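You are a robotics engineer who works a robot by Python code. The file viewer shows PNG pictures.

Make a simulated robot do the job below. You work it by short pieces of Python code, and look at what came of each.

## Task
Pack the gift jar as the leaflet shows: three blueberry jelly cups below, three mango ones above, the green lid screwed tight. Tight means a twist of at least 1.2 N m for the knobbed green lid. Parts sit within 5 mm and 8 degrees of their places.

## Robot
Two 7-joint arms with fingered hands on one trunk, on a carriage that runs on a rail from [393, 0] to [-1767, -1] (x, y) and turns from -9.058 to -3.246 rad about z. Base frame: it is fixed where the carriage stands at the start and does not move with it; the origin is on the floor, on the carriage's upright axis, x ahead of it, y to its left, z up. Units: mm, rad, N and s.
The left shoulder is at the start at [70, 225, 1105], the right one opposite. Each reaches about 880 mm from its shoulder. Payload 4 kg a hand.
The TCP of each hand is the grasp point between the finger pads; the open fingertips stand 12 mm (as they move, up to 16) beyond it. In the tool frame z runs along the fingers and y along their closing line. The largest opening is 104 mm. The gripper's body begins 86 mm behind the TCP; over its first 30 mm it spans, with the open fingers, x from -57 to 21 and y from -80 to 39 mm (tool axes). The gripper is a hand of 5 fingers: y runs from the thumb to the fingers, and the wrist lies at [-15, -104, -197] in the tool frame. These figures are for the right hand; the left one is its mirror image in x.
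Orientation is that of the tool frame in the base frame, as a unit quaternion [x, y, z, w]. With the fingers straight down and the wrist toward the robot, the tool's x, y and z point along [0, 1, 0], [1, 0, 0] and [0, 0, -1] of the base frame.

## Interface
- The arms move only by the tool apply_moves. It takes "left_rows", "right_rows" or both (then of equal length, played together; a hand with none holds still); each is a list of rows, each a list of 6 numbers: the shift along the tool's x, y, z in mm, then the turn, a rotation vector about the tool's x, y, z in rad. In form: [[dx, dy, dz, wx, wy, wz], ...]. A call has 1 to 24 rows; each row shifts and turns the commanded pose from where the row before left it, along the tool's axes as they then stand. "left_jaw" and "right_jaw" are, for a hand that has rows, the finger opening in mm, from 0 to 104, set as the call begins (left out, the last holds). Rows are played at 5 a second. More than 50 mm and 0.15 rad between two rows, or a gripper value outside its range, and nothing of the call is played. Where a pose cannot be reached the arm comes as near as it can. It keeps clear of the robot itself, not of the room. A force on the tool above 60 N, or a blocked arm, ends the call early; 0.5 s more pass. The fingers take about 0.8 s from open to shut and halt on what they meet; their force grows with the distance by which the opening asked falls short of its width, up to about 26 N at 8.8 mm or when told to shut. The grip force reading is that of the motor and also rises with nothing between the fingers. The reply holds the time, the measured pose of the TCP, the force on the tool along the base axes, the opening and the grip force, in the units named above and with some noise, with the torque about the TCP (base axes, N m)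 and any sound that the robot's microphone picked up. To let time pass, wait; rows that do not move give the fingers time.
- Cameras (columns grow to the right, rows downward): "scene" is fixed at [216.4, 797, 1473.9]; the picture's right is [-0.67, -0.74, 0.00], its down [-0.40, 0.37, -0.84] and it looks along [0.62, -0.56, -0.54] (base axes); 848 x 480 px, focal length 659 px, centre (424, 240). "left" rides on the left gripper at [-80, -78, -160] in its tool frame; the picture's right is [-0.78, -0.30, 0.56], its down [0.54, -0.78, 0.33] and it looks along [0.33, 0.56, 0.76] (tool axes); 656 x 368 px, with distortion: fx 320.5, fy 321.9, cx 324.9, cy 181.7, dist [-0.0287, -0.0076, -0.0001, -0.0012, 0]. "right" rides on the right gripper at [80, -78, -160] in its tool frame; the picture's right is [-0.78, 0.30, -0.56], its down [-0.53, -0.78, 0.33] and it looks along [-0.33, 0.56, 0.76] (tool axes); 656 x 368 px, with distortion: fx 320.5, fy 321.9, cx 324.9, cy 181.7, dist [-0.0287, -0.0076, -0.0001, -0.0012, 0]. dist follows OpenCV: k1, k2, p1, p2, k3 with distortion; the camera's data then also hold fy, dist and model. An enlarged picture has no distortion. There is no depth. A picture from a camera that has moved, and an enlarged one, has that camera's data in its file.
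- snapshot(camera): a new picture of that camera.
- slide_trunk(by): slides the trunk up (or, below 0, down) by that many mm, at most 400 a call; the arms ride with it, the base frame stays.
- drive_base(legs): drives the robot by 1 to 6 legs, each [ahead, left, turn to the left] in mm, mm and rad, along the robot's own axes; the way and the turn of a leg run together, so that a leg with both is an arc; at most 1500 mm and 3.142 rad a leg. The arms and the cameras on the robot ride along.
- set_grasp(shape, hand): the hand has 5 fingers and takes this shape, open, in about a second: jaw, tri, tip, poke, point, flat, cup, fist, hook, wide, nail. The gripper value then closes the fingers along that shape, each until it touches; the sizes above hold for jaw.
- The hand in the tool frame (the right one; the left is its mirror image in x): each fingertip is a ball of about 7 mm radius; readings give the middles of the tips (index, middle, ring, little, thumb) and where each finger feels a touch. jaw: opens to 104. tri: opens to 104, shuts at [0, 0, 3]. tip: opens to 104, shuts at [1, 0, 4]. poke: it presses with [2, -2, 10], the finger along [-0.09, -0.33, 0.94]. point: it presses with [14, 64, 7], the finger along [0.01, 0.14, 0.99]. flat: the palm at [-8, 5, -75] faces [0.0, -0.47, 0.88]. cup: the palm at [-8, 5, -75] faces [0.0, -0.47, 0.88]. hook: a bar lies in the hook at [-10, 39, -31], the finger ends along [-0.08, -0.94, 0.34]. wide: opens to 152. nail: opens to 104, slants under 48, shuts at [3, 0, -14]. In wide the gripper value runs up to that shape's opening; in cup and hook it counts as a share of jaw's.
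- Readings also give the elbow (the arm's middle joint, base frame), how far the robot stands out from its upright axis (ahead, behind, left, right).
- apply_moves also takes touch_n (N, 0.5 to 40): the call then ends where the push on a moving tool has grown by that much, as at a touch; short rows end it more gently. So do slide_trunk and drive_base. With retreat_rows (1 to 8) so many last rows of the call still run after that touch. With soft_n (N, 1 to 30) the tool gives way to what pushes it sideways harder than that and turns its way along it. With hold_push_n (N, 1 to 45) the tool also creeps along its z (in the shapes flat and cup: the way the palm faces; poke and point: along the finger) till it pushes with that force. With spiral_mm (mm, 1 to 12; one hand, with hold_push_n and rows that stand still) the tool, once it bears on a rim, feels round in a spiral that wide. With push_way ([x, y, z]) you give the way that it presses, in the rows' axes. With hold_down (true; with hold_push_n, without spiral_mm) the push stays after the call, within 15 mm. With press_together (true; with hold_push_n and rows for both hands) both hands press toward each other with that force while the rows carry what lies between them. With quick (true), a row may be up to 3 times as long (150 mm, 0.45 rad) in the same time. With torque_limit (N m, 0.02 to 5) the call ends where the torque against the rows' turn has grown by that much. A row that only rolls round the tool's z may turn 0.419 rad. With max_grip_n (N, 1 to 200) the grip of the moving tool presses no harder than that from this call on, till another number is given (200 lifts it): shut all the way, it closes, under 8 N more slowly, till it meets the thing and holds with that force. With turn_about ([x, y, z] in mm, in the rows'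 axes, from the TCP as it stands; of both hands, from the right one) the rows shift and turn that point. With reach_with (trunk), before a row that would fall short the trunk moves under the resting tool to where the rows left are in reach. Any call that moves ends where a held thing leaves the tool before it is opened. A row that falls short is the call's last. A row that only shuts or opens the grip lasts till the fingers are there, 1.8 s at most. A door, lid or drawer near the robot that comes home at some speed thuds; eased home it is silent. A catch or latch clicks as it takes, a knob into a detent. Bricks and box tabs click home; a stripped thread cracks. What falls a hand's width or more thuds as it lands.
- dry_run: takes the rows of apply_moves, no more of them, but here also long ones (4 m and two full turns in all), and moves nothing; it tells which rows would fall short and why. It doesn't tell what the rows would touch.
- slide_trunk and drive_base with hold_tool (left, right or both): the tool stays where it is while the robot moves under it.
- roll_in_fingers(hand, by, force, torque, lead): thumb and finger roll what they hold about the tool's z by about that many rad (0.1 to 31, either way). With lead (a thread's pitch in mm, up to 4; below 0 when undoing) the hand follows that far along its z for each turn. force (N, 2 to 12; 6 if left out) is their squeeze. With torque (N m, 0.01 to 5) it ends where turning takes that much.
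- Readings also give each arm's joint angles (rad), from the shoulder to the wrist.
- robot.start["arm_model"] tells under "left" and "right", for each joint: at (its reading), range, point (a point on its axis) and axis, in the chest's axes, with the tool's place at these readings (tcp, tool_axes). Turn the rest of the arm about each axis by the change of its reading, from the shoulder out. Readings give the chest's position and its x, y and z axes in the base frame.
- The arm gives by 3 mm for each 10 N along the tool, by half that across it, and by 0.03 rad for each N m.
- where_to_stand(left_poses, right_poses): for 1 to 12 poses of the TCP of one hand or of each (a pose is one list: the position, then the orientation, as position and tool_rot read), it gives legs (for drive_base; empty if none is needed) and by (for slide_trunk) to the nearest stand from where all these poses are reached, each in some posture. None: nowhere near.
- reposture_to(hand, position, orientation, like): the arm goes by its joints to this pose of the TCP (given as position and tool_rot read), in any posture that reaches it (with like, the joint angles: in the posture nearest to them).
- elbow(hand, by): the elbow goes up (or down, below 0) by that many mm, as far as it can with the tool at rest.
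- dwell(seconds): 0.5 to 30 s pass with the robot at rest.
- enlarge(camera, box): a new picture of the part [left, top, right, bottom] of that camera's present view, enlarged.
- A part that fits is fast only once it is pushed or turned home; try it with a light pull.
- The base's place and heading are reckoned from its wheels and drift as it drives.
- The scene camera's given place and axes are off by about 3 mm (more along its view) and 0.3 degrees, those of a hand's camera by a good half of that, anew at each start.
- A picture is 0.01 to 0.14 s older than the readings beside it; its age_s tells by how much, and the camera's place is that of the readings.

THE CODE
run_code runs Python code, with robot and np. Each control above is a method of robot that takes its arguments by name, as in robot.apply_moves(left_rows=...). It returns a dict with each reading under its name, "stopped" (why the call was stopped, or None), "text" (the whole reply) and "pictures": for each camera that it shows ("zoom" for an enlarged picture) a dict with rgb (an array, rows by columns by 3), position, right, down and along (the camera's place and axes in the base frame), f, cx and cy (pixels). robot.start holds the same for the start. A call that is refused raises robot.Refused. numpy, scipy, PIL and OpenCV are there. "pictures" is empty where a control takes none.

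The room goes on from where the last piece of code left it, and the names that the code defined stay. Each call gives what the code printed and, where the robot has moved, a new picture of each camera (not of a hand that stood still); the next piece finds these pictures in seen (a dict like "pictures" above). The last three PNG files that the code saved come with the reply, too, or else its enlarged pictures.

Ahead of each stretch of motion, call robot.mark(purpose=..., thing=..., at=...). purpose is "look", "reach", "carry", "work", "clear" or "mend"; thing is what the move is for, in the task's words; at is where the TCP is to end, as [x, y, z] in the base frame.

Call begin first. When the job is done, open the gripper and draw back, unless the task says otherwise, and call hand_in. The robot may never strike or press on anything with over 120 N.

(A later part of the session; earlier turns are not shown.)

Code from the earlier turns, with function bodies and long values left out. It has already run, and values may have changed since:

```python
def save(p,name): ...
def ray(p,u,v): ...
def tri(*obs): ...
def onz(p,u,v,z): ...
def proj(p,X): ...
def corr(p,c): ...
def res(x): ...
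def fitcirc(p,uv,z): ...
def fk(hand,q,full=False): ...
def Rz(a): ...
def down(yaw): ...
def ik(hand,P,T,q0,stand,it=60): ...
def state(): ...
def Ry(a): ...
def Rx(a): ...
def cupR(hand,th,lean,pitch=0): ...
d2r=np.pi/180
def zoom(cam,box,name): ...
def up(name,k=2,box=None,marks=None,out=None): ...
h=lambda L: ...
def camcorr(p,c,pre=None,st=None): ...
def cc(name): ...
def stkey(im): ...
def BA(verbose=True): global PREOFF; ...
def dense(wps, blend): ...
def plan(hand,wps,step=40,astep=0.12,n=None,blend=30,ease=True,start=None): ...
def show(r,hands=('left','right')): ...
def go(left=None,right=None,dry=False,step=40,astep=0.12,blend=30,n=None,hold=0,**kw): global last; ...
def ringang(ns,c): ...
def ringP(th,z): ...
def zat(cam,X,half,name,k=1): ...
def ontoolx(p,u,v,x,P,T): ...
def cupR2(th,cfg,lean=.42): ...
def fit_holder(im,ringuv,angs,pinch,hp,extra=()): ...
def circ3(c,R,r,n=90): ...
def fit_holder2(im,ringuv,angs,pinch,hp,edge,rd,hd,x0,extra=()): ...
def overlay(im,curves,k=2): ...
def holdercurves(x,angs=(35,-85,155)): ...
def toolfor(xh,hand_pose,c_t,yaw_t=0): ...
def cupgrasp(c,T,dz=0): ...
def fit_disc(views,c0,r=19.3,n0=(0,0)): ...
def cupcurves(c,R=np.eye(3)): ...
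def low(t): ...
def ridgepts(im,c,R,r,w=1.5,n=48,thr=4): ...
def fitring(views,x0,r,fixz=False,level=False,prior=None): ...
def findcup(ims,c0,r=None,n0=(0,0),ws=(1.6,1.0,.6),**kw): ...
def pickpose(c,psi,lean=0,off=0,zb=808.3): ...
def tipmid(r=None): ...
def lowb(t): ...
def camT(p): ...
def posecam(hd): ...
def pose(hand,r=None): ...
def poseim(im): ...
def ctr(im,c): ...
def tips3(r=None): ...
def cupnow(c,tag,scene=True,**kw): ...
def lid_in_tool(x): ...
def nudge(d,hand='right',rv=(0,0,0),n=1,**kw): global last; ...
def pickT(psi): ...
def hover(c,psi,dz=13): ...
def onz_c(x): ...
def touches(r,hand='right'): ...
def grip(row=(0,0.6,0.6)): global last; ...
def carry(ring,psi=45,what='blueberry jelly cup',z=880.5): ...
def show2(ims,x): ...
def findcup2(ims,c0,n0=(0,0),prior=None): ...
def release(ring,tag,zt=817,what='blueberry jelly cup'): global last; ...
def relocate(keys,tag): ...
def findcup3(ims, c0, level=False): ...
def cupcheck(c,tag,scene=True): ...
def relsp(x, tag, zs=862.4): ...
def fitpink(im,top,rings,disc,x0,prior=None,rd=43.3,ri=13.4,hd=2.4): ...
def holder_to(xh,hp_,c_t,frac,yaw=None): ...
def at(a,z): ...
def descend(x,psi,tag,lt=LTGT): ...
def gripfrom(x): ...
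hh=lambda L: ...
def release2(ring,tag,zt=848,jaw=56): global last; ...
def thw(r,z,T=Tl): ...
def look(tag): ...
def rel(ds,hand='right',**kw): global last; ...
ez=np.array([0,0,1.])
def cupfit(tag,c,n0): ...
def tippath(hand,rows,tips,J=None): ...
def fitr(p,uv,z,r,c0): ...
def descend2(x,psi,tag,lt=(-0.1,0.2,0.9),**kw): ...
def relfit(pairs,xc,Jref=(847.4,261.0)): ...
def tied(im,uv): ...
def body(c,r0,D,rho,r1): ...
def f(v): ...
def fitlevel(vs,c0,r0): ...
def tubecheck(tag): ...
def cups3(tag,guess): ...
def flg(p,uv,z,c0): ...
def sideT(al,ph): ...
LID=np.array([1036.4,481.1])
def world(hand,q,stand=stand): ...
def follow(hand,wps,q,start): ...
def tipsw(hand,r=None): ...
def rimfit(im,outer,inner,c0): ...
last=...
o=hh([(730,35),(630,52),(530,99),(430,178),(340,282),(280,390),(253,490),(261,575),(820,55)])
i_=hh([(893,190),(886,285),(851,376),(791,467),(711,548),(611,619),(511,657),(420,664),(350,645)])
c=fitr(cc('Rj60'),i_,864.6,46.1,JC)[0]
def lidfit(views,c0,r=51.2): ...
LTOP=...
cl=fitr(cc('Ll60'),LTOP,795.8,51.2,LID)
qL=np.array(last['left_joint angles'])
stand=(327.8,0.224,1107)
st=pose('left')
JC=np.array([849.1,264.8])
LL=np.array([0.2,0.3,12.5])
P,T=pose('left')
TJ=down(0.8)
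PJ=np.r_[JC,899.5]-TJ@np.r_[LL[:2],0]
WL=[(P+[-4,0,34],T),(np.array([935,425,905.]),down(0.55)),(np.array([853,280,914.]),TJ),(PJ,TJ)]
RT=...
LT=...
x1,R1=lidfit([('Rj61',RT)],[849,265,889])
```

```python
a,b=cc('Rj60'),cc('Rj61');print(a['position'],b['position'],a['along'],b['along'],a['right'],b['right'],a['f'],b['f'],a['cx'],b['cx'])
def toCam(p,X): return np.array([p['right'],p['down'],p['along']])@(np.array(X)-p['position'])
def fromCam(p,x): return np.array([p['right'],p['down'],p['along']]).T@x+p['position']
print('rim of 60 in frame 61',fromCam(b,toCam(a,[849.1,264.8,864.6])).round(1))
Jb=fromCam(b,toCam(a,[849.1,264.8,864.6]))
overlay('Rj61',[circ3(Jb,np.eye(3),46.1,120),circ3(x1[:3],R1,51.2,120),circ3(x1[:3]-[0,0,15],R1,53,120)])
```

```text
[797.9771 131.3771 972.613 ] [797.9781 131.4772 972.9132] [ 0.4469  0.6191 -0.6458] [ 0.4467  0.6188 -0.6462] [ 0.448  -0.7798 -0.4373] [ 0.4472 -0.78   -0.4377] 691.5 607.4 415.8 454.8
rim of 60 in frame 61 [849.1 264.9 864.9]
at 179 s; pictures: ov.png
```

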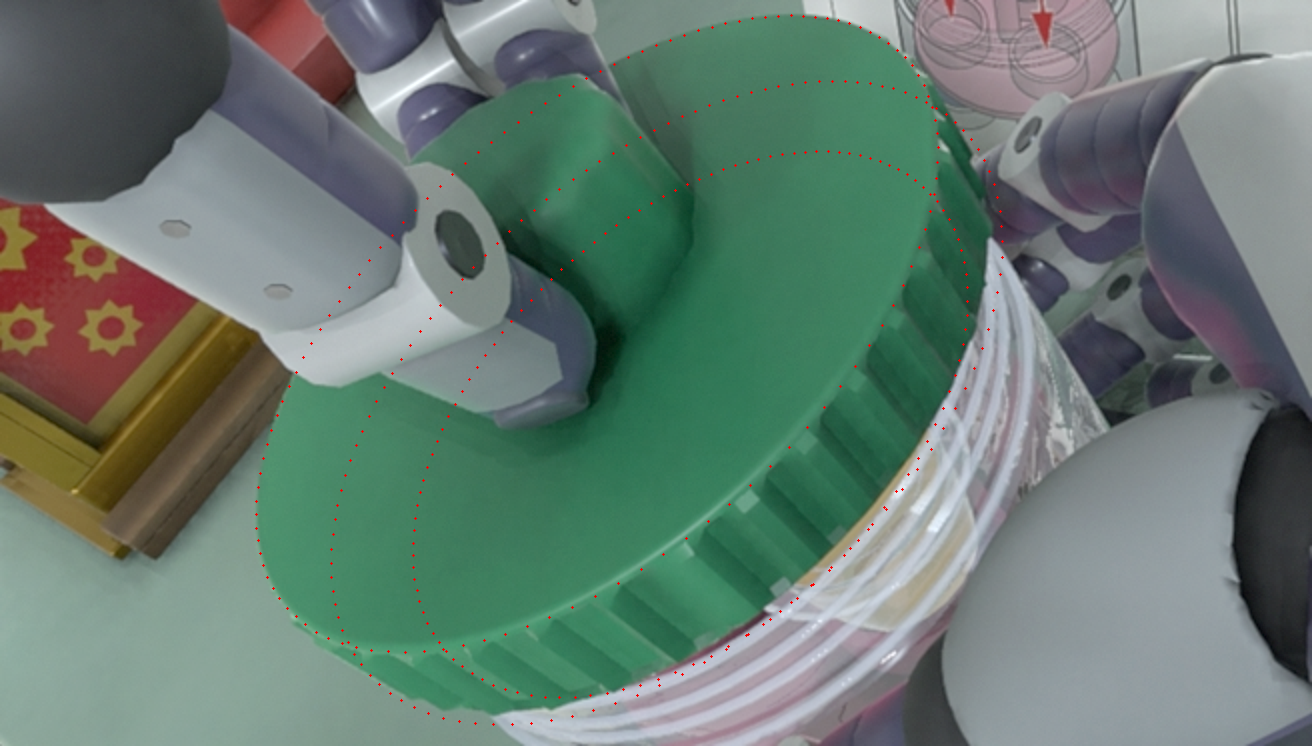

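```python
robot.mark(purpose='carry',thing='green lid',at=[848.3,266.3,883])
rel([np.array([-.2,1.3,-4.5]),-ez*4,-ez*3,-ez*3,-ez*3,-ez*2,-ez*2,-ez*2],hand='left',touch_n=5)
print('right F,M',last['right_contact_force'],last['right_moment'])
zat('right',[*JC,862],170,'Rj62',2)
```

```text
t 180.8 stopped stopped in row 8 (left hand): the force on the tool changed by as much as was asked; the commanded pose now lies on the row's line, as far along as the tool got
left pos [849.0, 266.2, 884.2] F [-2.1, 0.8, 1.1] M [0.02, -0.01, 0.02] gap 24.4 grip 26.0 q [1.758, 0.571, -1.868, 1.88, 1.051, -1.546, 1.929] tips [-8.8, 19.9, 4.6] [-0.6, -22.2, 3.3]
  > left_touch: [[-6.7, 16.6, 4.7], [5.4, 15.9, 4.2], -, -, [0.0, -17.6, 2.7]]
  > right_touch: [[6.5, 46.2, 3.7], [-9.5, 43.8, 5.4], [-26.1, 39.7, 3.5], -, [-0.3, -48.0, -1.3]]
  > left joints allow a turn about the tool's z of: [4.363, -1.571]
  > stopped in row 8 (left hand): the force on the tool changed by as much as was asked; the commanded pose now lies on the row's line, as far along as the tool got
moved [ -0.    1.4 -17. ]
right F,M [2.4, -0.6, 1.2] [-0.05, 0.13, -0.06]
at 181 s; pictures: scene, left, Rj62.png
```

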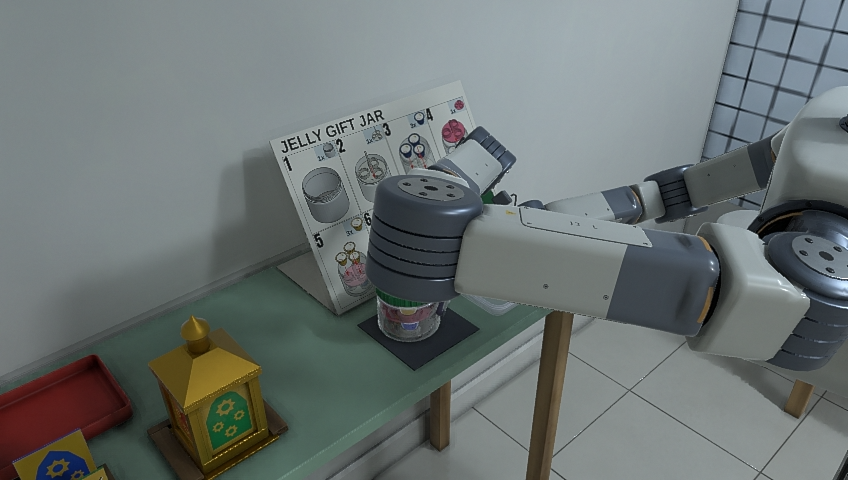

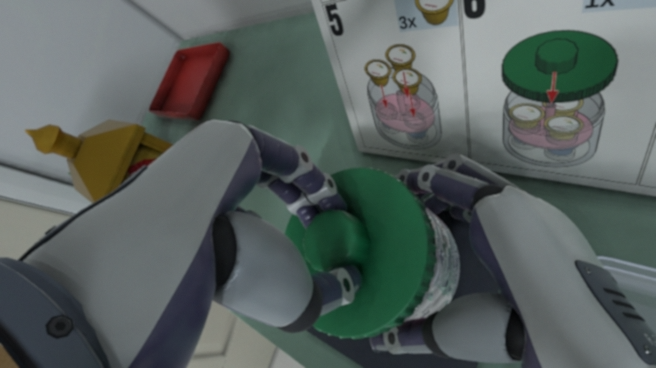

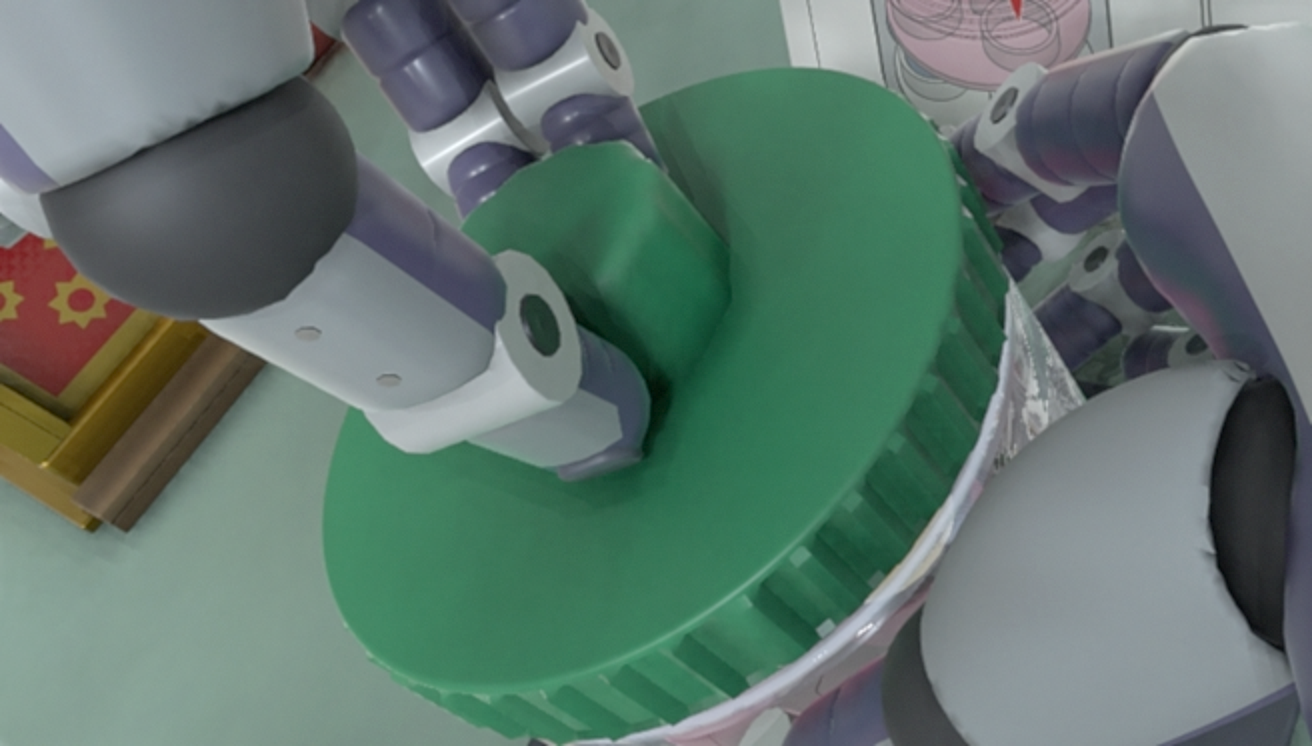

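```python
RT=hh([(640,107),(720,78),(800,68),(875,85),(930,125),(958,200),(945,295),(900,400),(830,505),(740,592),(650,648),(550,685),(460,692),(385,668),(340,610),(323,525),(333,455),(350,412)])
x1,R1=lidfit([('Rj62',RT)],[849,265,872])
AX=[-1.0,-0.7,12.0]
rows=[[0,0,0,0,0,w] for w in [.15,.25]+[.32]*8+[.22,.12]];print(sum(r_[5] for r_ in rows))
print(robot.dry_run(left_rows=rows)['text'])
```

```text
lid [848.9 264.8 872.5] [-0.5 -0.3] 0.55
3.3
every row is in reach
left fingertips at the last pose, as now bent (base frame): [[828.0, 262.0, 879.0], [838.0, 248.0, 879.0], [868.0, 249.0, 949.0], [876.0, 240.0, 954.0], [867.0, 280.0, 880.0]]
at 181 s; pictures: scene
```

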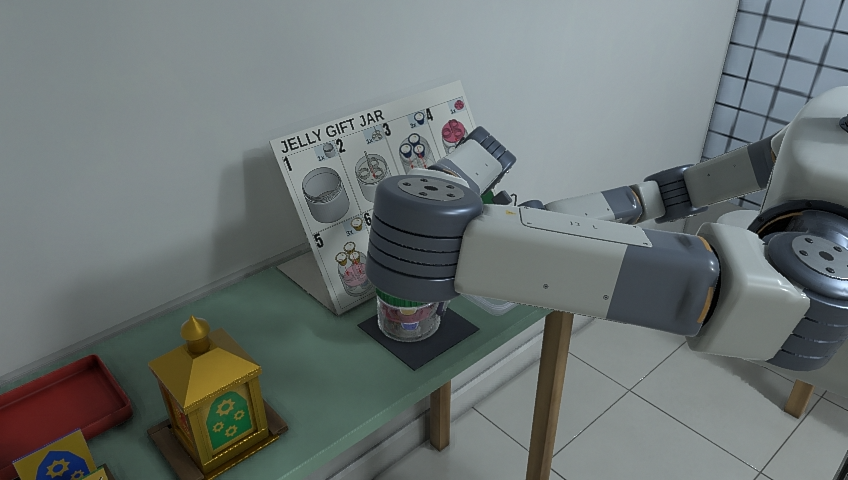

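```python
robot.mark(purpose='work',thing='green lid',at=[849,265,882])
try: last=robot.apply_moves(left_rows=rows,hold_push_n=8,torque_limit=0.8,turn_about=AX)
except robot.Refused as e:
    print('refused',e);last=robot.apply_moves(left_rows=rows,hold_push_n=8,torque_limit=0.8)
show(last);yaw=lambda h_='left':float(np.arctan2(*pose(h_)[1][1::-1,1]));print('yaw',yaw())
zat('right',[*JC,862],170,'Rj63',2)
```

```text
t 183.9 stopped None
left pos [849.9, 263.1, 880.6] F [-0.9, 2.1, 8.2] M [-0.01, 0.03, 0.11] gap 24.5 grip 25.9 q [1.508, 0.374, -1.527, 0.962, 2.077, -1.885, -2.046] tips [-7.7, 19.1, 3.6] [-0.9, -22.8, 2.8]
right pos [855.6, 249.8, 826.4] F [0.5, -0.4, 0.8] M [-0.09, 0.0, -0.12] gap 88.4 grip 26.1 q [0.803, 0.379, -1.192, 1.681, -2.813, 0.56, -1.281] tips [5.8, 48.9, 4.1] [0.0, -55.2, 3.0]
  > left_touch: [[-7.6, 15.8, 4.1], [7.2, 15.0, 3.4], -, -, [-0.8, -17.6, 3.0]]
  > right_touch: [[5.8, 45.3, 3.4], [-11.4, 44.2, 5.0], [-27.4, 39.5, 3.0], -, [-0.3, -48.6, -0.9]]
  > left joints allow a turn about the tool's z of: [1.047, -4.712]
yaw -2.4957858386098906
at 184 s; pictures: scene, left, Rj63.png
```

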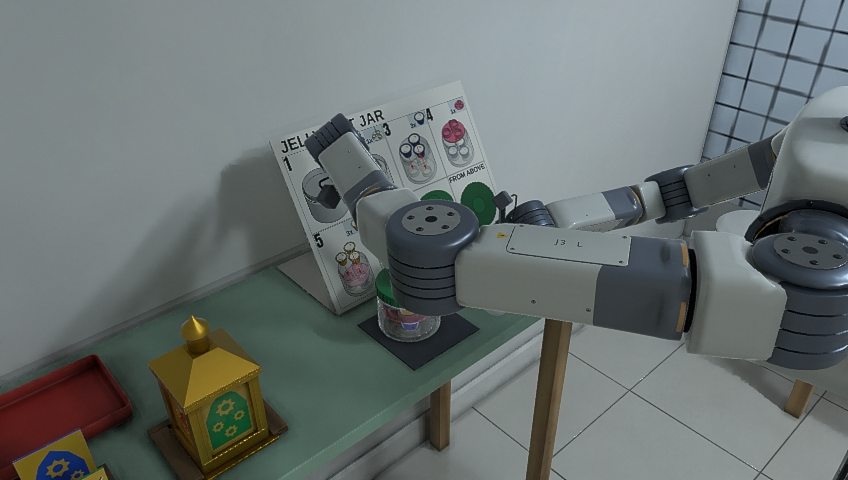

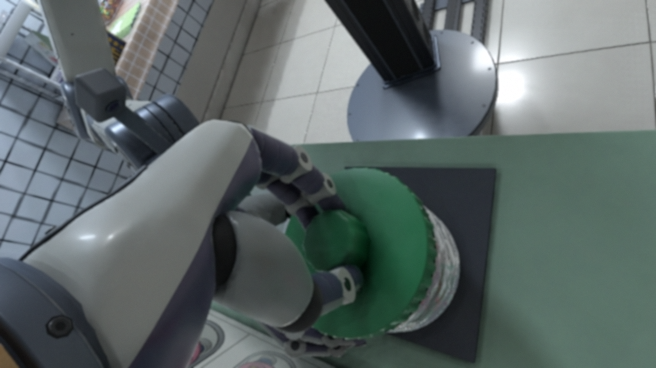

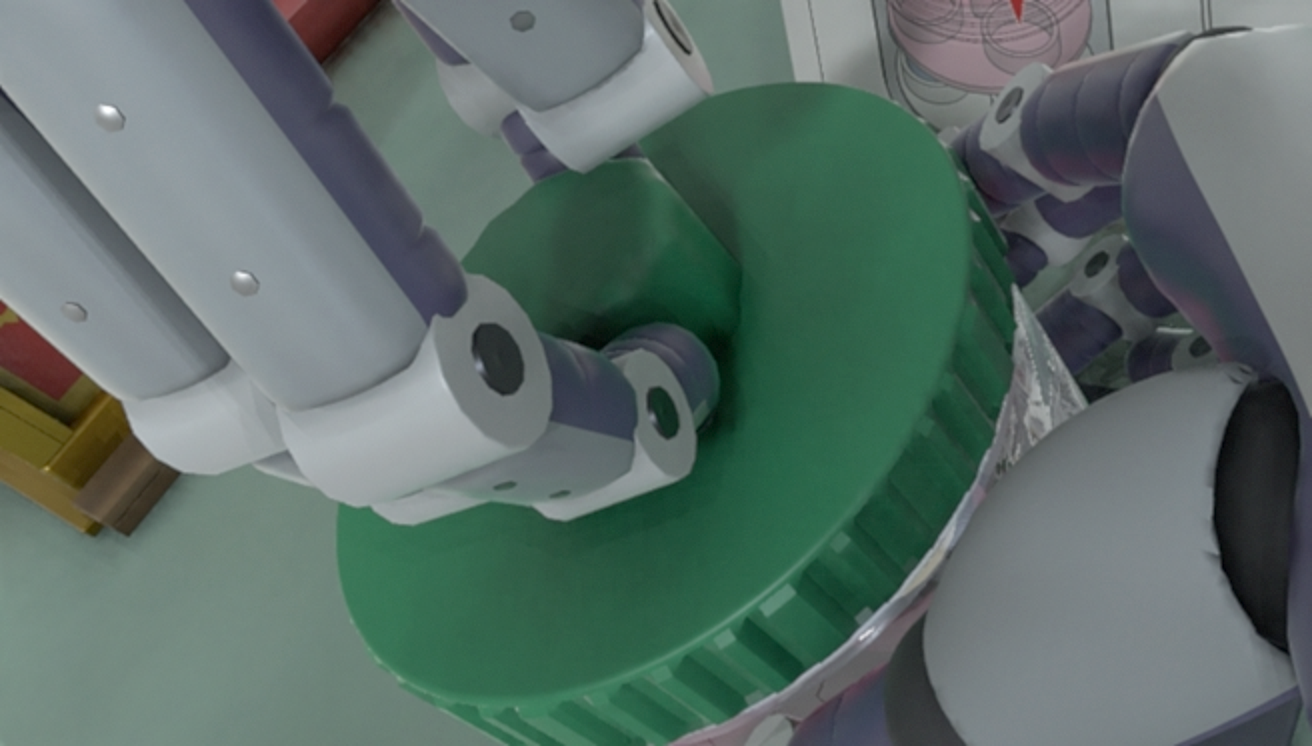

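```python
RT=hh([(650,120),(730,91),(810,82),(885,99),(940,140),(968,212),(955,305),(910,410),(840,513),(750,600),(660,657),(560,694),(470,701),(397,678),(352,620),(336,540)])
x1,R1=lidfit([('Rj63',RT)],[849,265,870]);print(pose('left')[0])
back=[[0,0,-3.5,0,0,0],[0,0,-1.5,0,0,-.14]]+[[0,0,0,0,0,-w] for w in [.3]+[.4]*6+[.3]]+[[0,0,1.5,0,0,-.14]]
print(sum(r_[5] for r_ in back))
robot.mark(purpose='reach',thing='green lid',at=[849,265,883])
last=robot.apply_moves(left_rows=back,left_jaw=52);show(last,['left']);print(pose('left')[0],yaw())
zat('left',[*JC,875],130,'Lj64',2)
```

```text
lid [848.6 263.6 870.6] [-1.1 -0. ] 0.55
[849.6471 263.1212 880.9893]
-3.2800000000000002
t 187.0 stopped None
left pos [849.9, 264.3, 881.3] F [0.4, 0.4, 1.4] M [0.03, -0.03, 0.01] gap 52.3 grip 0.0 q [1.611, 0.595, -1.691, 1.881, 0.951, -1.642, 1.843] tips [-8.0, 32.7, 3.7] [-0.1, -34.3, 3.5]
  > left_touch: [[-12.3, 34.3, 11.8], [12.2, 31.7, 11.5], -, -, -]
  > right_touch: [[6.2, 44.3, 3.9], [-10.0, 43.2, 3.4], [-26.8, 38.7, 3.0], -, [0.9, -48.2, -4.2]]
  > left joints allow a turn about the tool's z of: [4.363, -1.571]
[848.7155 264.5999 880.2379] 0.7748957048774238
at 187 s; pictures: scene, left, Lj64.png
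```

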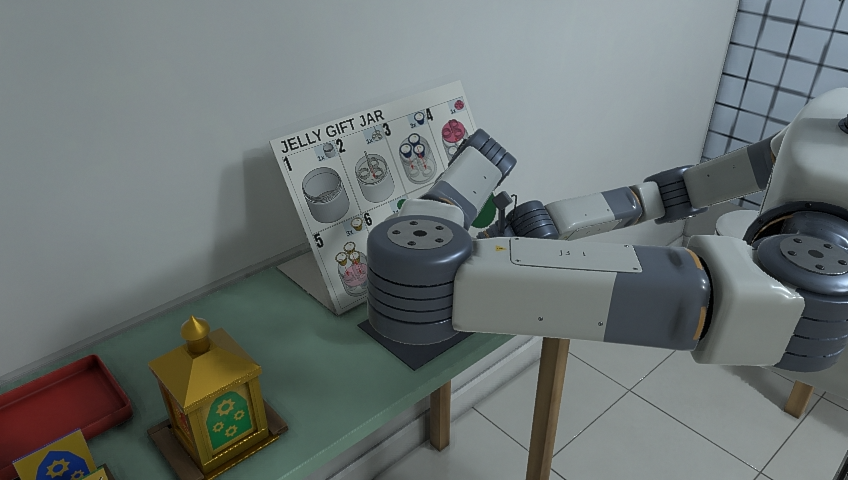

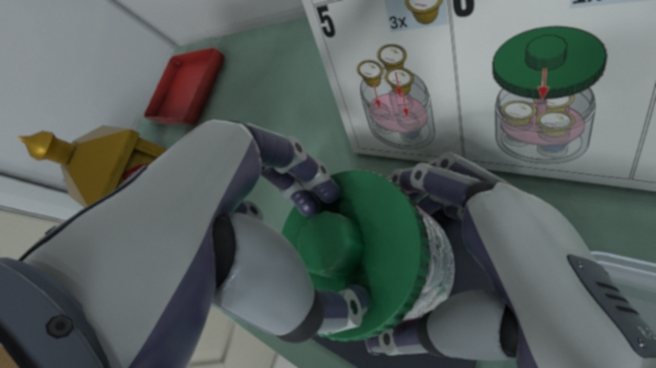

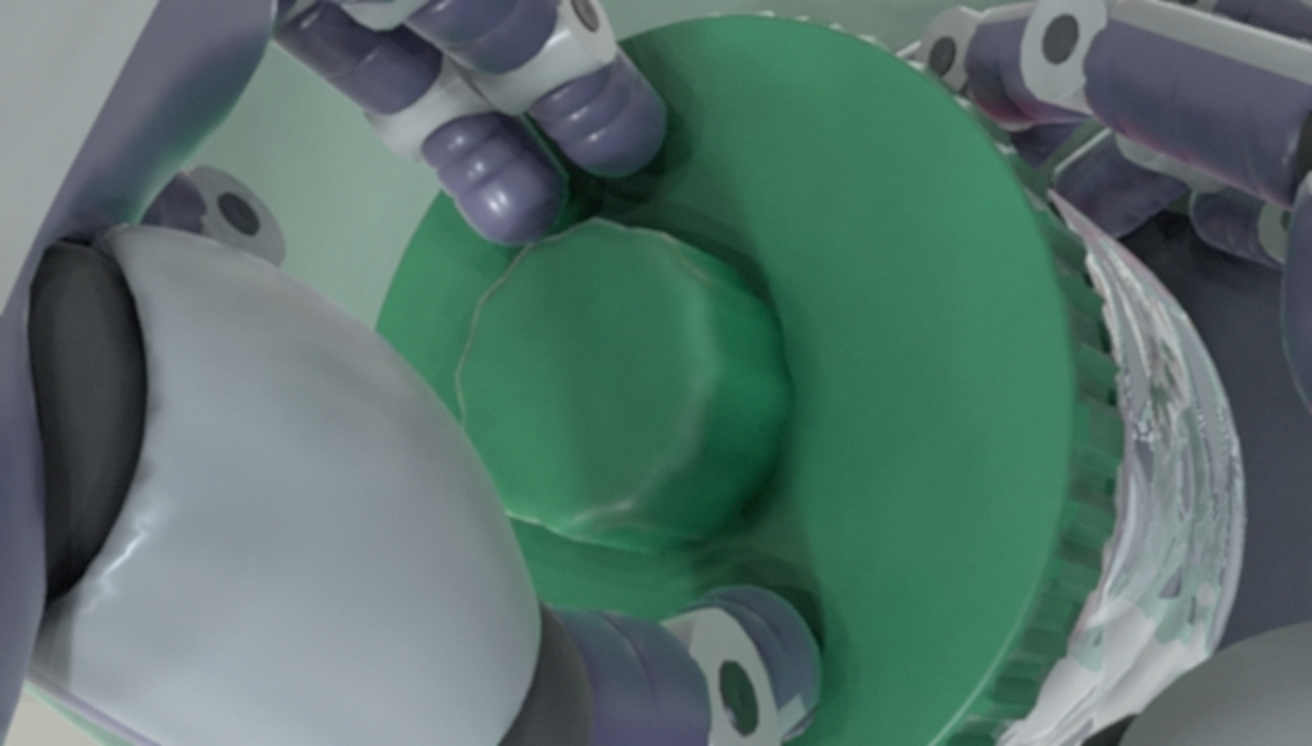

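```python
LT=hh([(620,40),(720,17),(820,25),(910,62),(990,135),(1050,240),(1074,370),(1060,520),(1010,650),(935,742),(440,195),(378,325)])
x2,R2=lidfit([('Lj64',LT)],[849,265,870]);P,T=pose('left');l=T.T@(x2[:3]-P);print('lid in tool',l.round(1))
e=np.clip(l[:2]-[-0.5,-0.5],-3,3)
last=robot.apply_moves(left_rows=[[float(e[0]),float(e[1]),-1.5,0,0,0],[0]*6,[0]*6],left_jaw=0);show(last,['left'])
robot.mark(purpose='work',thing='green lid',at=[849,265,880])
rows=[[0,0,0,0,0,w] for w in [.15,.25,.25,.25]+[.2]*4+[.15]*10+[.1]]
last=robot.apply_moves(left_rows=rows,hold_push_n=8,torque_limit=0.8,turn_about=[-.6,-.5,12]);show(last);print('yaw',yaw())
zat('right',[*JC,862],170,'Rj65',2)
```

```text
lid [846.6 266.5 866.8] [0.3 0.7] 0.27
lid in tool [ 2.8 -0.2 13.4]
t 188.1 stopped None
left pos [848.2, 266.5, 881.0] F [1.1, -0.4, 1.5] M [0.01, -0.02, -0.02] gap 27.7 grip 21.3 q [1.613, 0.602, -1.691, 1.887, 0.953, -1.644, 1.84] tips [-8.7, 21.1, 4.9] [-0.3, -24.0, 3.7]
  > left_mean force: [0.36, 0.53, 1.22]
  > left_touch: [[-8.3, 16.9, 6.8], [5.6, 16.0, 3.5], -, -, [-1.0, -17.5, 3.6]]
  > right_mean force: [-0.72, -0.56, 0.38]
  > right_touch: [[7.0, 44.9, 4.7], [-9.4, 42.9, 3.8], [-27.5, 38.7, 3.5], -, [0.7, -48.5, -3.6]]
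  > left joints allow a turn about the tool's z of: [4.363, -1.571]
t 190.9 stopped stopped in row 10 (left hand): the torque grew by the amount asked; the commanded pose is now the measured one
left pos [852.1, 268.6, 880.8] F [-0.4, 0.1, 1.4] M [0.08, -0.06, 0.6] gap 24.4 grip 26.3 q [1.496, 0.841, -1.539, 1.646, 1.812, -0.953, -0.504] tips [-9.4, 21.3, 4.5] [-11.3, -21.3, 1.5]
right pos [854.6, 250.1, 826.6] F [0.0, -0.4, 0.1] M [-0.09, -0.08, -0.58] gap 88.0 grip 26.1 q [0.771, 0.365, -1.162, 1.702, -2.876, 0.6, -1.258] tips [5.2, 49.1, 3.9] [2.6, -54.5, 3.2]
  > left_touch: [[-7.9, 16.8, 4.3], [7.0, 13.7, 7.0], -, -, [-9.0, -17.0, 1.8]]
  > right_touch: [[6.2, 44.8, 4.6], [-11.1, 42.6, 3.6], [-27.8, 37.8, 3.2], -, [2.7, -48.7, -3.2]]
  > left joints allow a turn about the tool's z of: [2.443, -3.316]
  > stopped in row 10 (left hand): the torque grew by the amount asked; the commanded pose is now the measured one
yaw -0.9835128570922845
at 191 s; pictures: scene, left, Rj65.png
```

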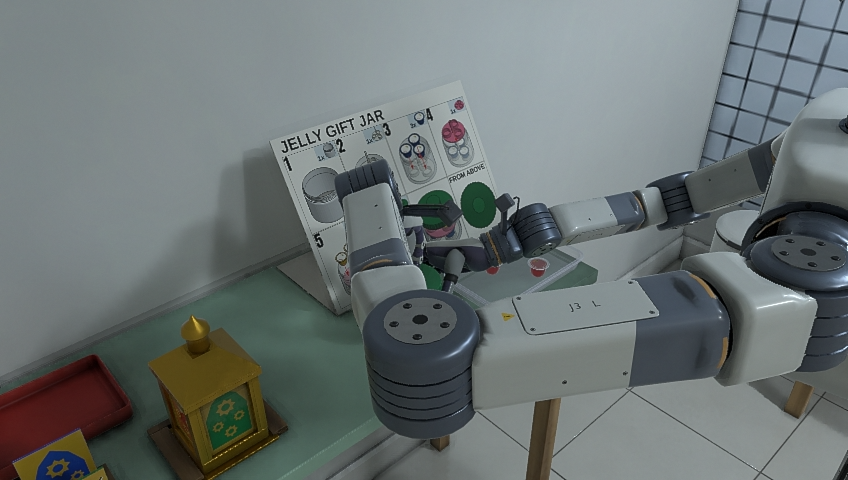

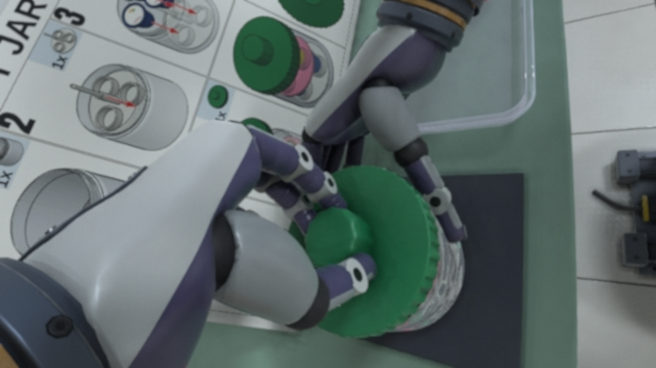

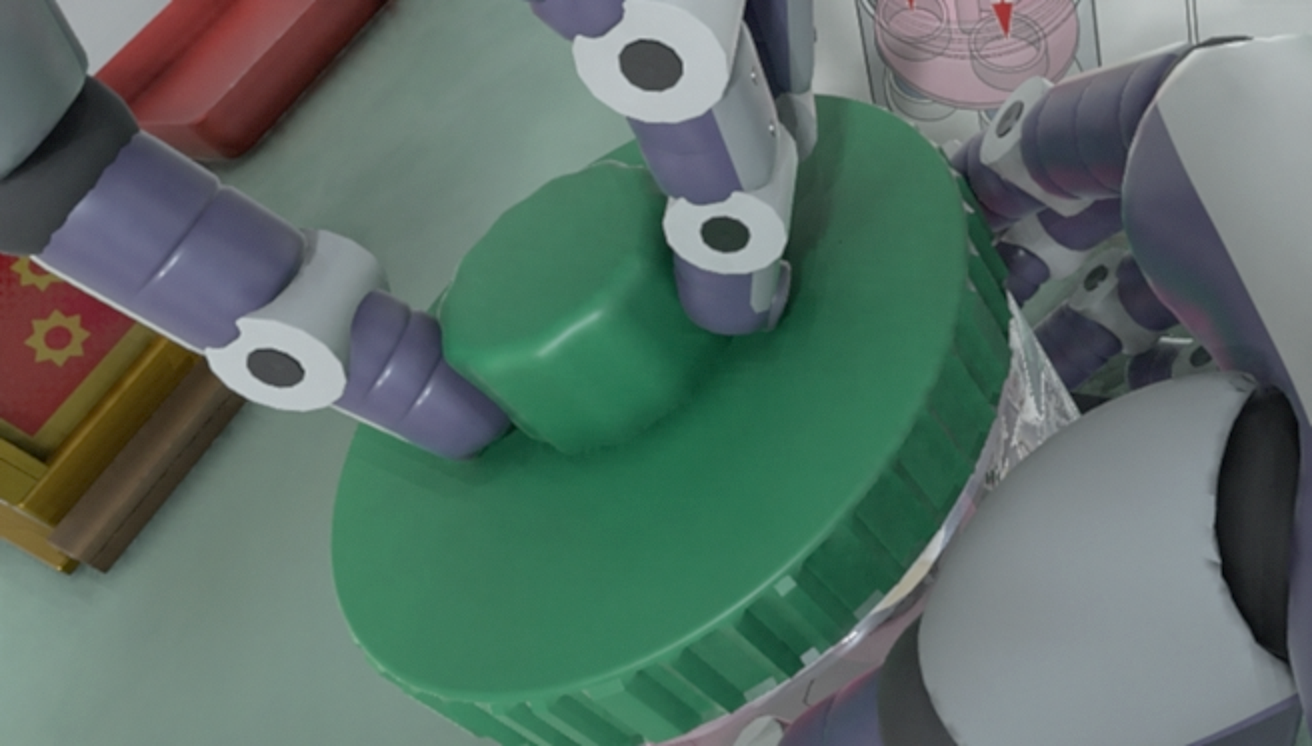

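```python
P,T=pose('left');TW=down(0.55);PW=np.array([849.0,264.5,896.0])
robot.mark(purpose='reach',thing='green lid',at=[849,264.5,866])
rows=[[0,0,-2,0,0,0]]
P1=P+[0,0,2];d=T.T@(PW-P1);rows.append([float(d[0]),float(d[1]),-6,0,0,-.12])
ang=0.55-yaw()-.12
rows+=[[0,0,0,0,0,-float(ang*f_)] for f_ in (.2,.27,.27,.18)]+[[0,0,float(d[2]+6),0,0,-float(ang*.08)]]
print(np.round(rows,2))
last=robot.apply_moves(left_rows=rows,left_jaw=56);show(last);print(pose('left')[0],yaw())
last=robot.set_grasp(shape='wide',hand='left');show(last,['left']);print(tipsw('left').round(0),tipsw('right').round(0))
zat('right',[*JC,862],170,'Rj66',2);zat('left',[*JC,868],170,'Lj66',2)
```

```text
[[ 0.    0.   -2.    0.    0.    0.  ]
 [-4.48  0.44 -6.    0.    0.   -0.12]
 [ 0.    0.    0.    0.    0.   -0.28]
 [ 0.    0.    0.    0.    0.   -0.38]
 [ 0.    0.    0.    0.    0.   -0.38]
 [ 0.    0.    0.    0.    0.   -0.25]
 [ 0.    0.   -6.96  0.    0.   -0.11]]
t 192.9 stopped None
left pos [848.3, 263.5, 895.1] F [0.0, 0.8, 0.3] M [0.0, 0.0, 0.01] gap 56.1 grip 0.1 q [1.466, 0.686, -1.48, 1.953, 0.852, -1.604, 1.548] tips [-8.9, 34.5, 3.9] [0.1, -35.4, 2.6]
right pos [854.9, 250.3, 827.8] F [-0.2, 0.6, -0.1] M [-0.06, 0.12, -0.01] gap 87.2 grip 25.4 q [0.787, 0.374, -1.178, 1.693, -2.845, 0.581, -1.271] tips [6.1, 48.3, 4.0] [-1.0, -54.6, 3.0]
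  > right_touch: [[6.8, 44.0, 4.8], [-10.4, 43.3, 3.1], [-27.5, 38.4, 3.5], -, [-0.2, -49.2, -1.8]]
  > left joints allow a turn about the tool's z of: [4.014, -1.745]
[847.1595 264.9596 895.8008] 0.5347409886994513
t 193.8 stopped None
left pos [848.4, 263.3, 894.8] F [0.5, -0.2, -0.3] M [0.01, 0.01, -0.03] gap 148.3 grip 0.0 q [1.466, 0.686, -1.48, 1.953, 0.853, -1.602, 1.545] tips [-6.2, 82.4, -14.3] [0.8, -81.5, -12.9]
  > right_touch: [[6.9, 45.1, 5.1], [-9.7, 43.7, 3.7], [-27.1, 38.2, 2.1], -, [-0.4, -49.2, -1.7]]
[[921. 301. 910.]
 [910. 315. 908.]
 [901. 329. 910.]
 [883. 341. 926.]
 [776. 224. 908.]] [[902. 264. 829.]
 [902. 256. 815.]
 [899. 245. 800.]
 [903. 227. 794.]
 [800. 243. 824.]]
at 194 s; pictures: scene, left, Rj66.png, Lj66.png
```

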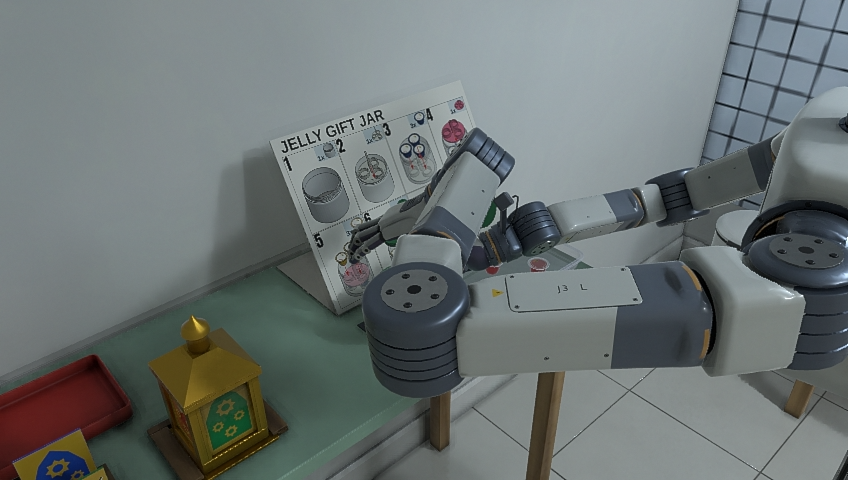

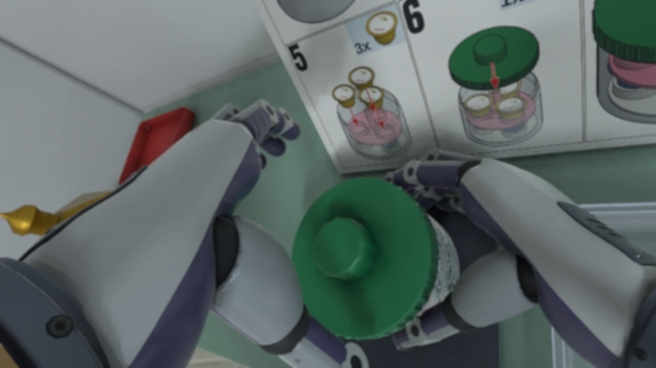

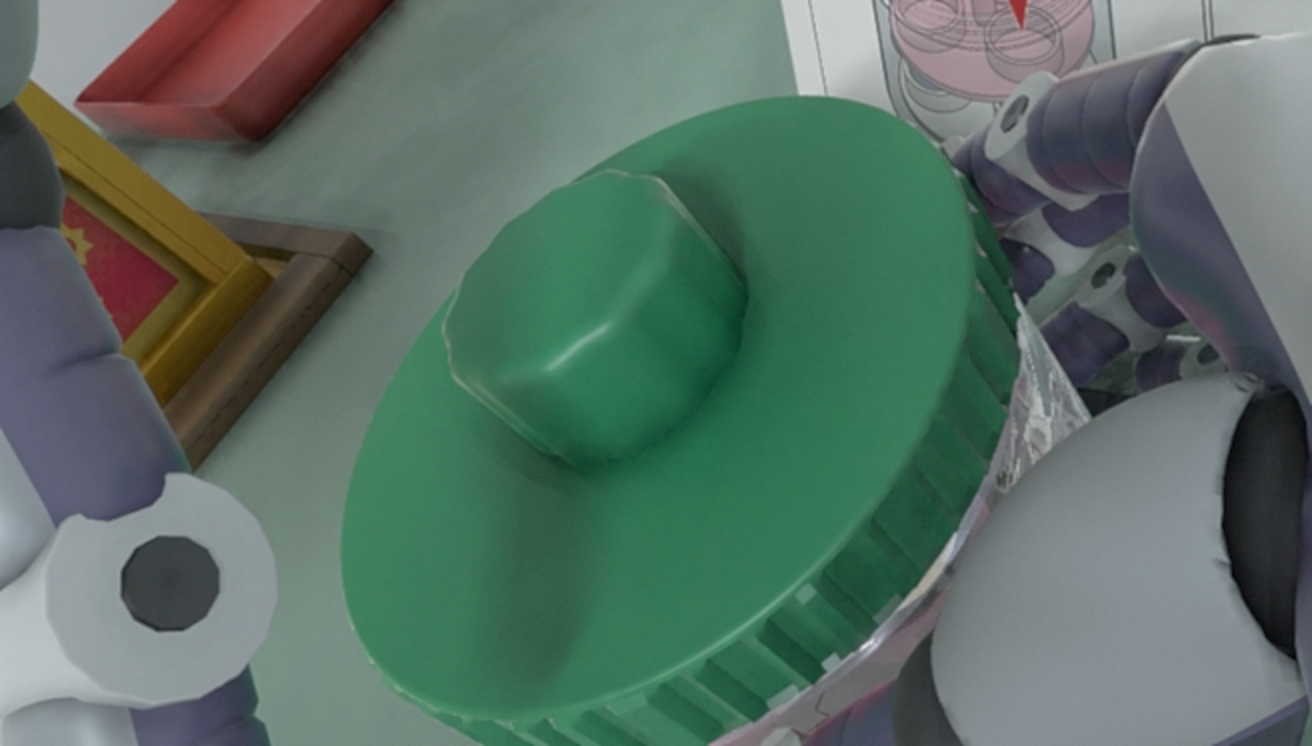

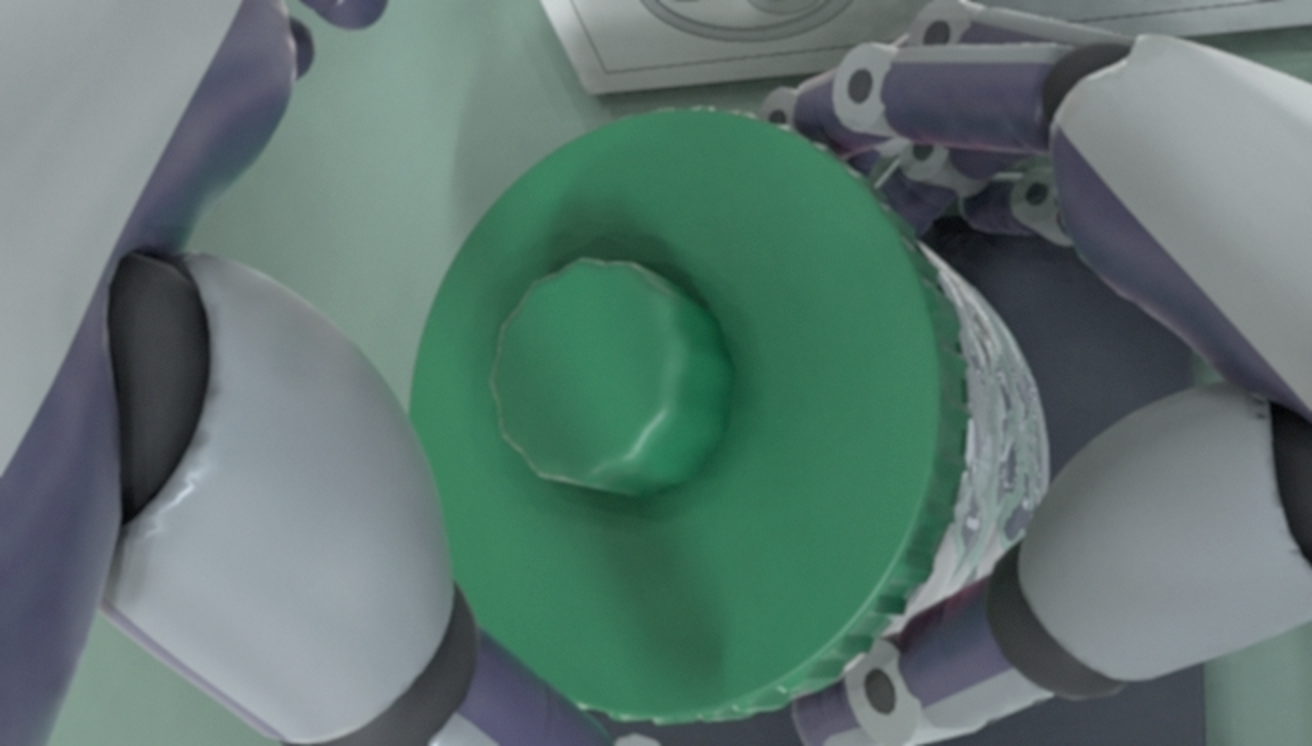

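```python
RT=hh([(580,178),(660,131),(740,104),(815,96),(890,113),(945,155),(973,225),(960,320),(915,425),(845,527),(755,613),(665,671),(565,708),(475,715),(402,692),(357,635),(341,555),(352,470),(390,385),(445,300)])
LT=hh([(700,110),(620,120),(540,160),(470,235),(425,325),(411,410),(780,130),(850,175),(905,250),(935,340),(938,430),(915,525),(865,610),(790,677),(700,712),(600,708)])
x1,R1=lidfit([('Rj66',RT)],[849,265,870]);x2,R2=lidfit([('Lj66',LT)],[849,265,870]);print(fitlevel([('Rj66',RT),('Lj66',LT)],[849,265,869],51.2))
P,T=pose('left');l=T.T@(x2[:3]-P);print('lid in tool',l.round(1),P)
```

```text
lid [847.9 264.5 868.2] [-0.7  0. ] 0.61
lid [845.6 266.1 867.2] [ 0.3 -0.8] 0.19
(array([847. , 264.8, 868.2,  50.8]), np.float64(1.68))
lid in tool [ 2.3 -0.9 28.2] [847.2228 264.7526 895.4651]
at 194 s; pictures: none, as the robot has not moved
```

```python
rows=[[0.6,0.3,8,0,0,0],[0.7,0.3,11,0,0,0],[0,0,8.5,0,0,0],[0,0,4,0,0,0]]
print(robot.dry_run(left_rows=rows+[[0,0,0,0,0,.3],[0,0,0,0,0,.3]])['text'])
last=robot.apply_moves(left_rows=rows,left_jaw=130);show(last);print(pose('left')[0],yaw());print(tipsw('left').round(0))
zat('right',[*JC,862],220,'Rj67',2)
```

```text
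every row is in reach
left fingertips at the last pose, as now bent (base frame): [[930.0, 254.0, 878.0], [929.0, 271.0, 875.0], [929.0, 288.0, 878.0], [923.0, 308.0, 893.0], [767.0, 272.0, 875.0]]
t 195.2 stopped None
left pos [850.6, 264.6, 862.3] F [-0.4, 0.2, -0.4] M [0.01, 0.01, 0.02] gap 129.4 grip 0.0 q [1.407, 0.684, -1.508, 1.939, 0.787, -1.56, 1.562] tips [-5.9, 71.3, -4.6] [-0.3, -71.5, -5.5]
right pos [855.1, 250.0, 827.6] F [-0.3, 0.1, 0.5] M [0.0, 0.05, 0.01] gap 89.1 grip 26.1 q [0.787, 0.374, -1.178, 1.693, -2.843, 0.579, -1.272] tips [6.1, 48.3, 4.0] [-0.6, -55.2, 3.0]
  > right_touch: [[7.1, 44.3, 4.3], [-9.7, 43.6, 5.6], [-25.7, 37.2, 3.3], -, [0.8, -48.7, -3.9]]
  > left joints allow a turn about the tool's z of: [4.014, -1.745]
[849.2472 266.5842 864.9282] 0.5312449456615084
[[914. 298. 870.]
 [905. 312. 869.]
 [897. 327. 873.]
 [887. 339. 893.]
 [788. 230. 870.]]
at 195 s; pictures: scene, left, Rj67.png
```

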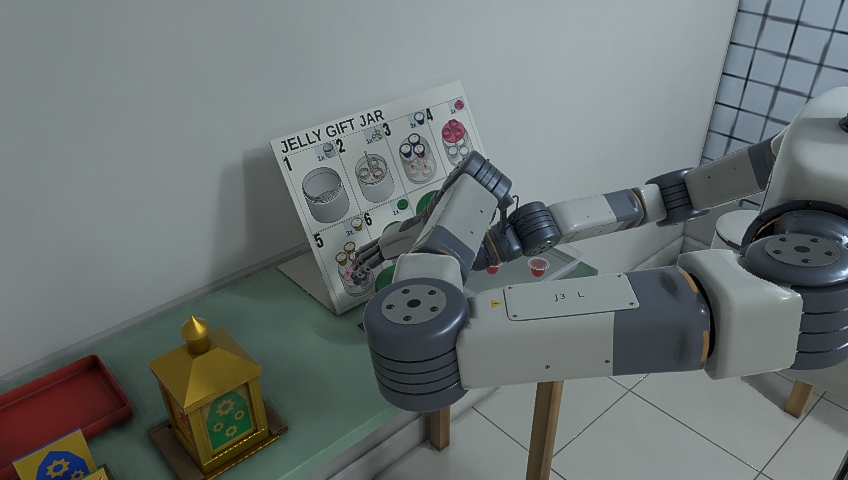

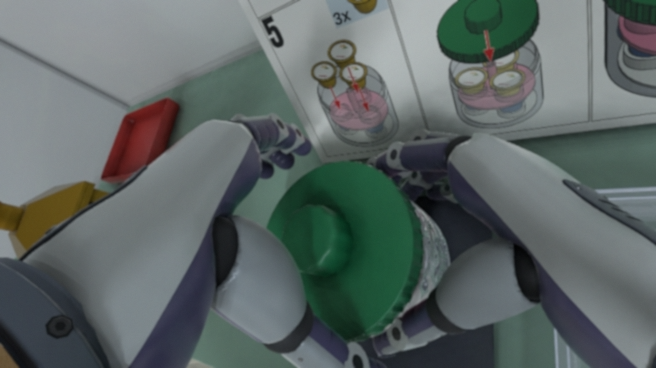

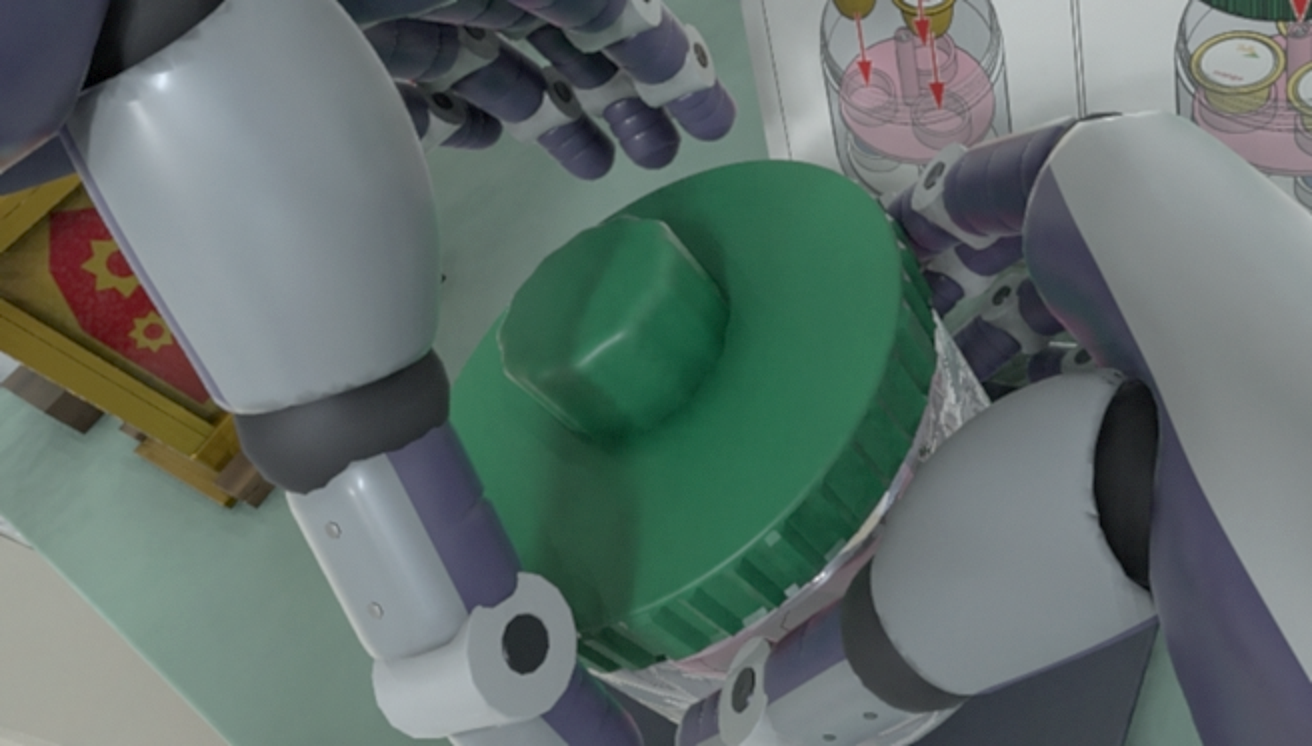

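```python
last=robot.apply_moves(left_rows=[[0]*6]*4,left_jaw=60);show(last);print(last['left_fingertips']);print(tipsw('left').round(0))
zat('right',[*JC,862],220,'Rj68',2)
```

```text
t 196.8 stopped None
left pos [849.0, 265.7, 864.1] F [0.5, 1.3, 1.3] M [-0.1, 0.26, -0.06] gap 96.6 grip 25.9 q [1.408, 0.684, -1.504, 1.937, 0.798, -1.562, 1.557] tips [-5.8, 52.1, 3.4] [1.7, -59.0, 1.9]
right pos [854.6, 249.9, 828.1] F [-0.2, -0.4, 0.8] M [0.01, -0.08, 0.07] gap 89.5 grip 26.1 q [0.784, 0.375, -1.178, 1.695, -2.848, 0.576, -1.272] tips [6.1, 48.3, 4.0] [-0.6, -55.2, 3.0]
  > left_mean force: [-0.03, 0.39, 0.97]
  > left_touch: [[-6.0, 49.4, -1.4], [11.4, 49.3, 4.8], [25.4, 42.8, 0.0], -, [-0.2, -52.9, -4.1]]
  > right_mean force: [-0.05, -0.62, 0.29]
  > right_touch: [[7.2, 44.0, 5.0], [-10.3, 42.8, 5.5], [-26.5, 38.0, 3.3], -, [1.2, -49.0, -3.2]]
  > left joints allow a turn about the tool's z of: [4.014, -1.745]
[[-5.8, 52.1, 3.4], [11.2, 52.6, 4.3], [27.8, 46.9, 0.2], [42.3, 46.1, -12.9], [1.7, -59.0, 1.9]]
[[897. 287. 861.]
 [889. 302. 860.]
 [875. 313. 864.]
 [867. 325. 877.]
 [797. 237. 863.]]
at 197 s; pictures: scene, left, Rj68.png
```

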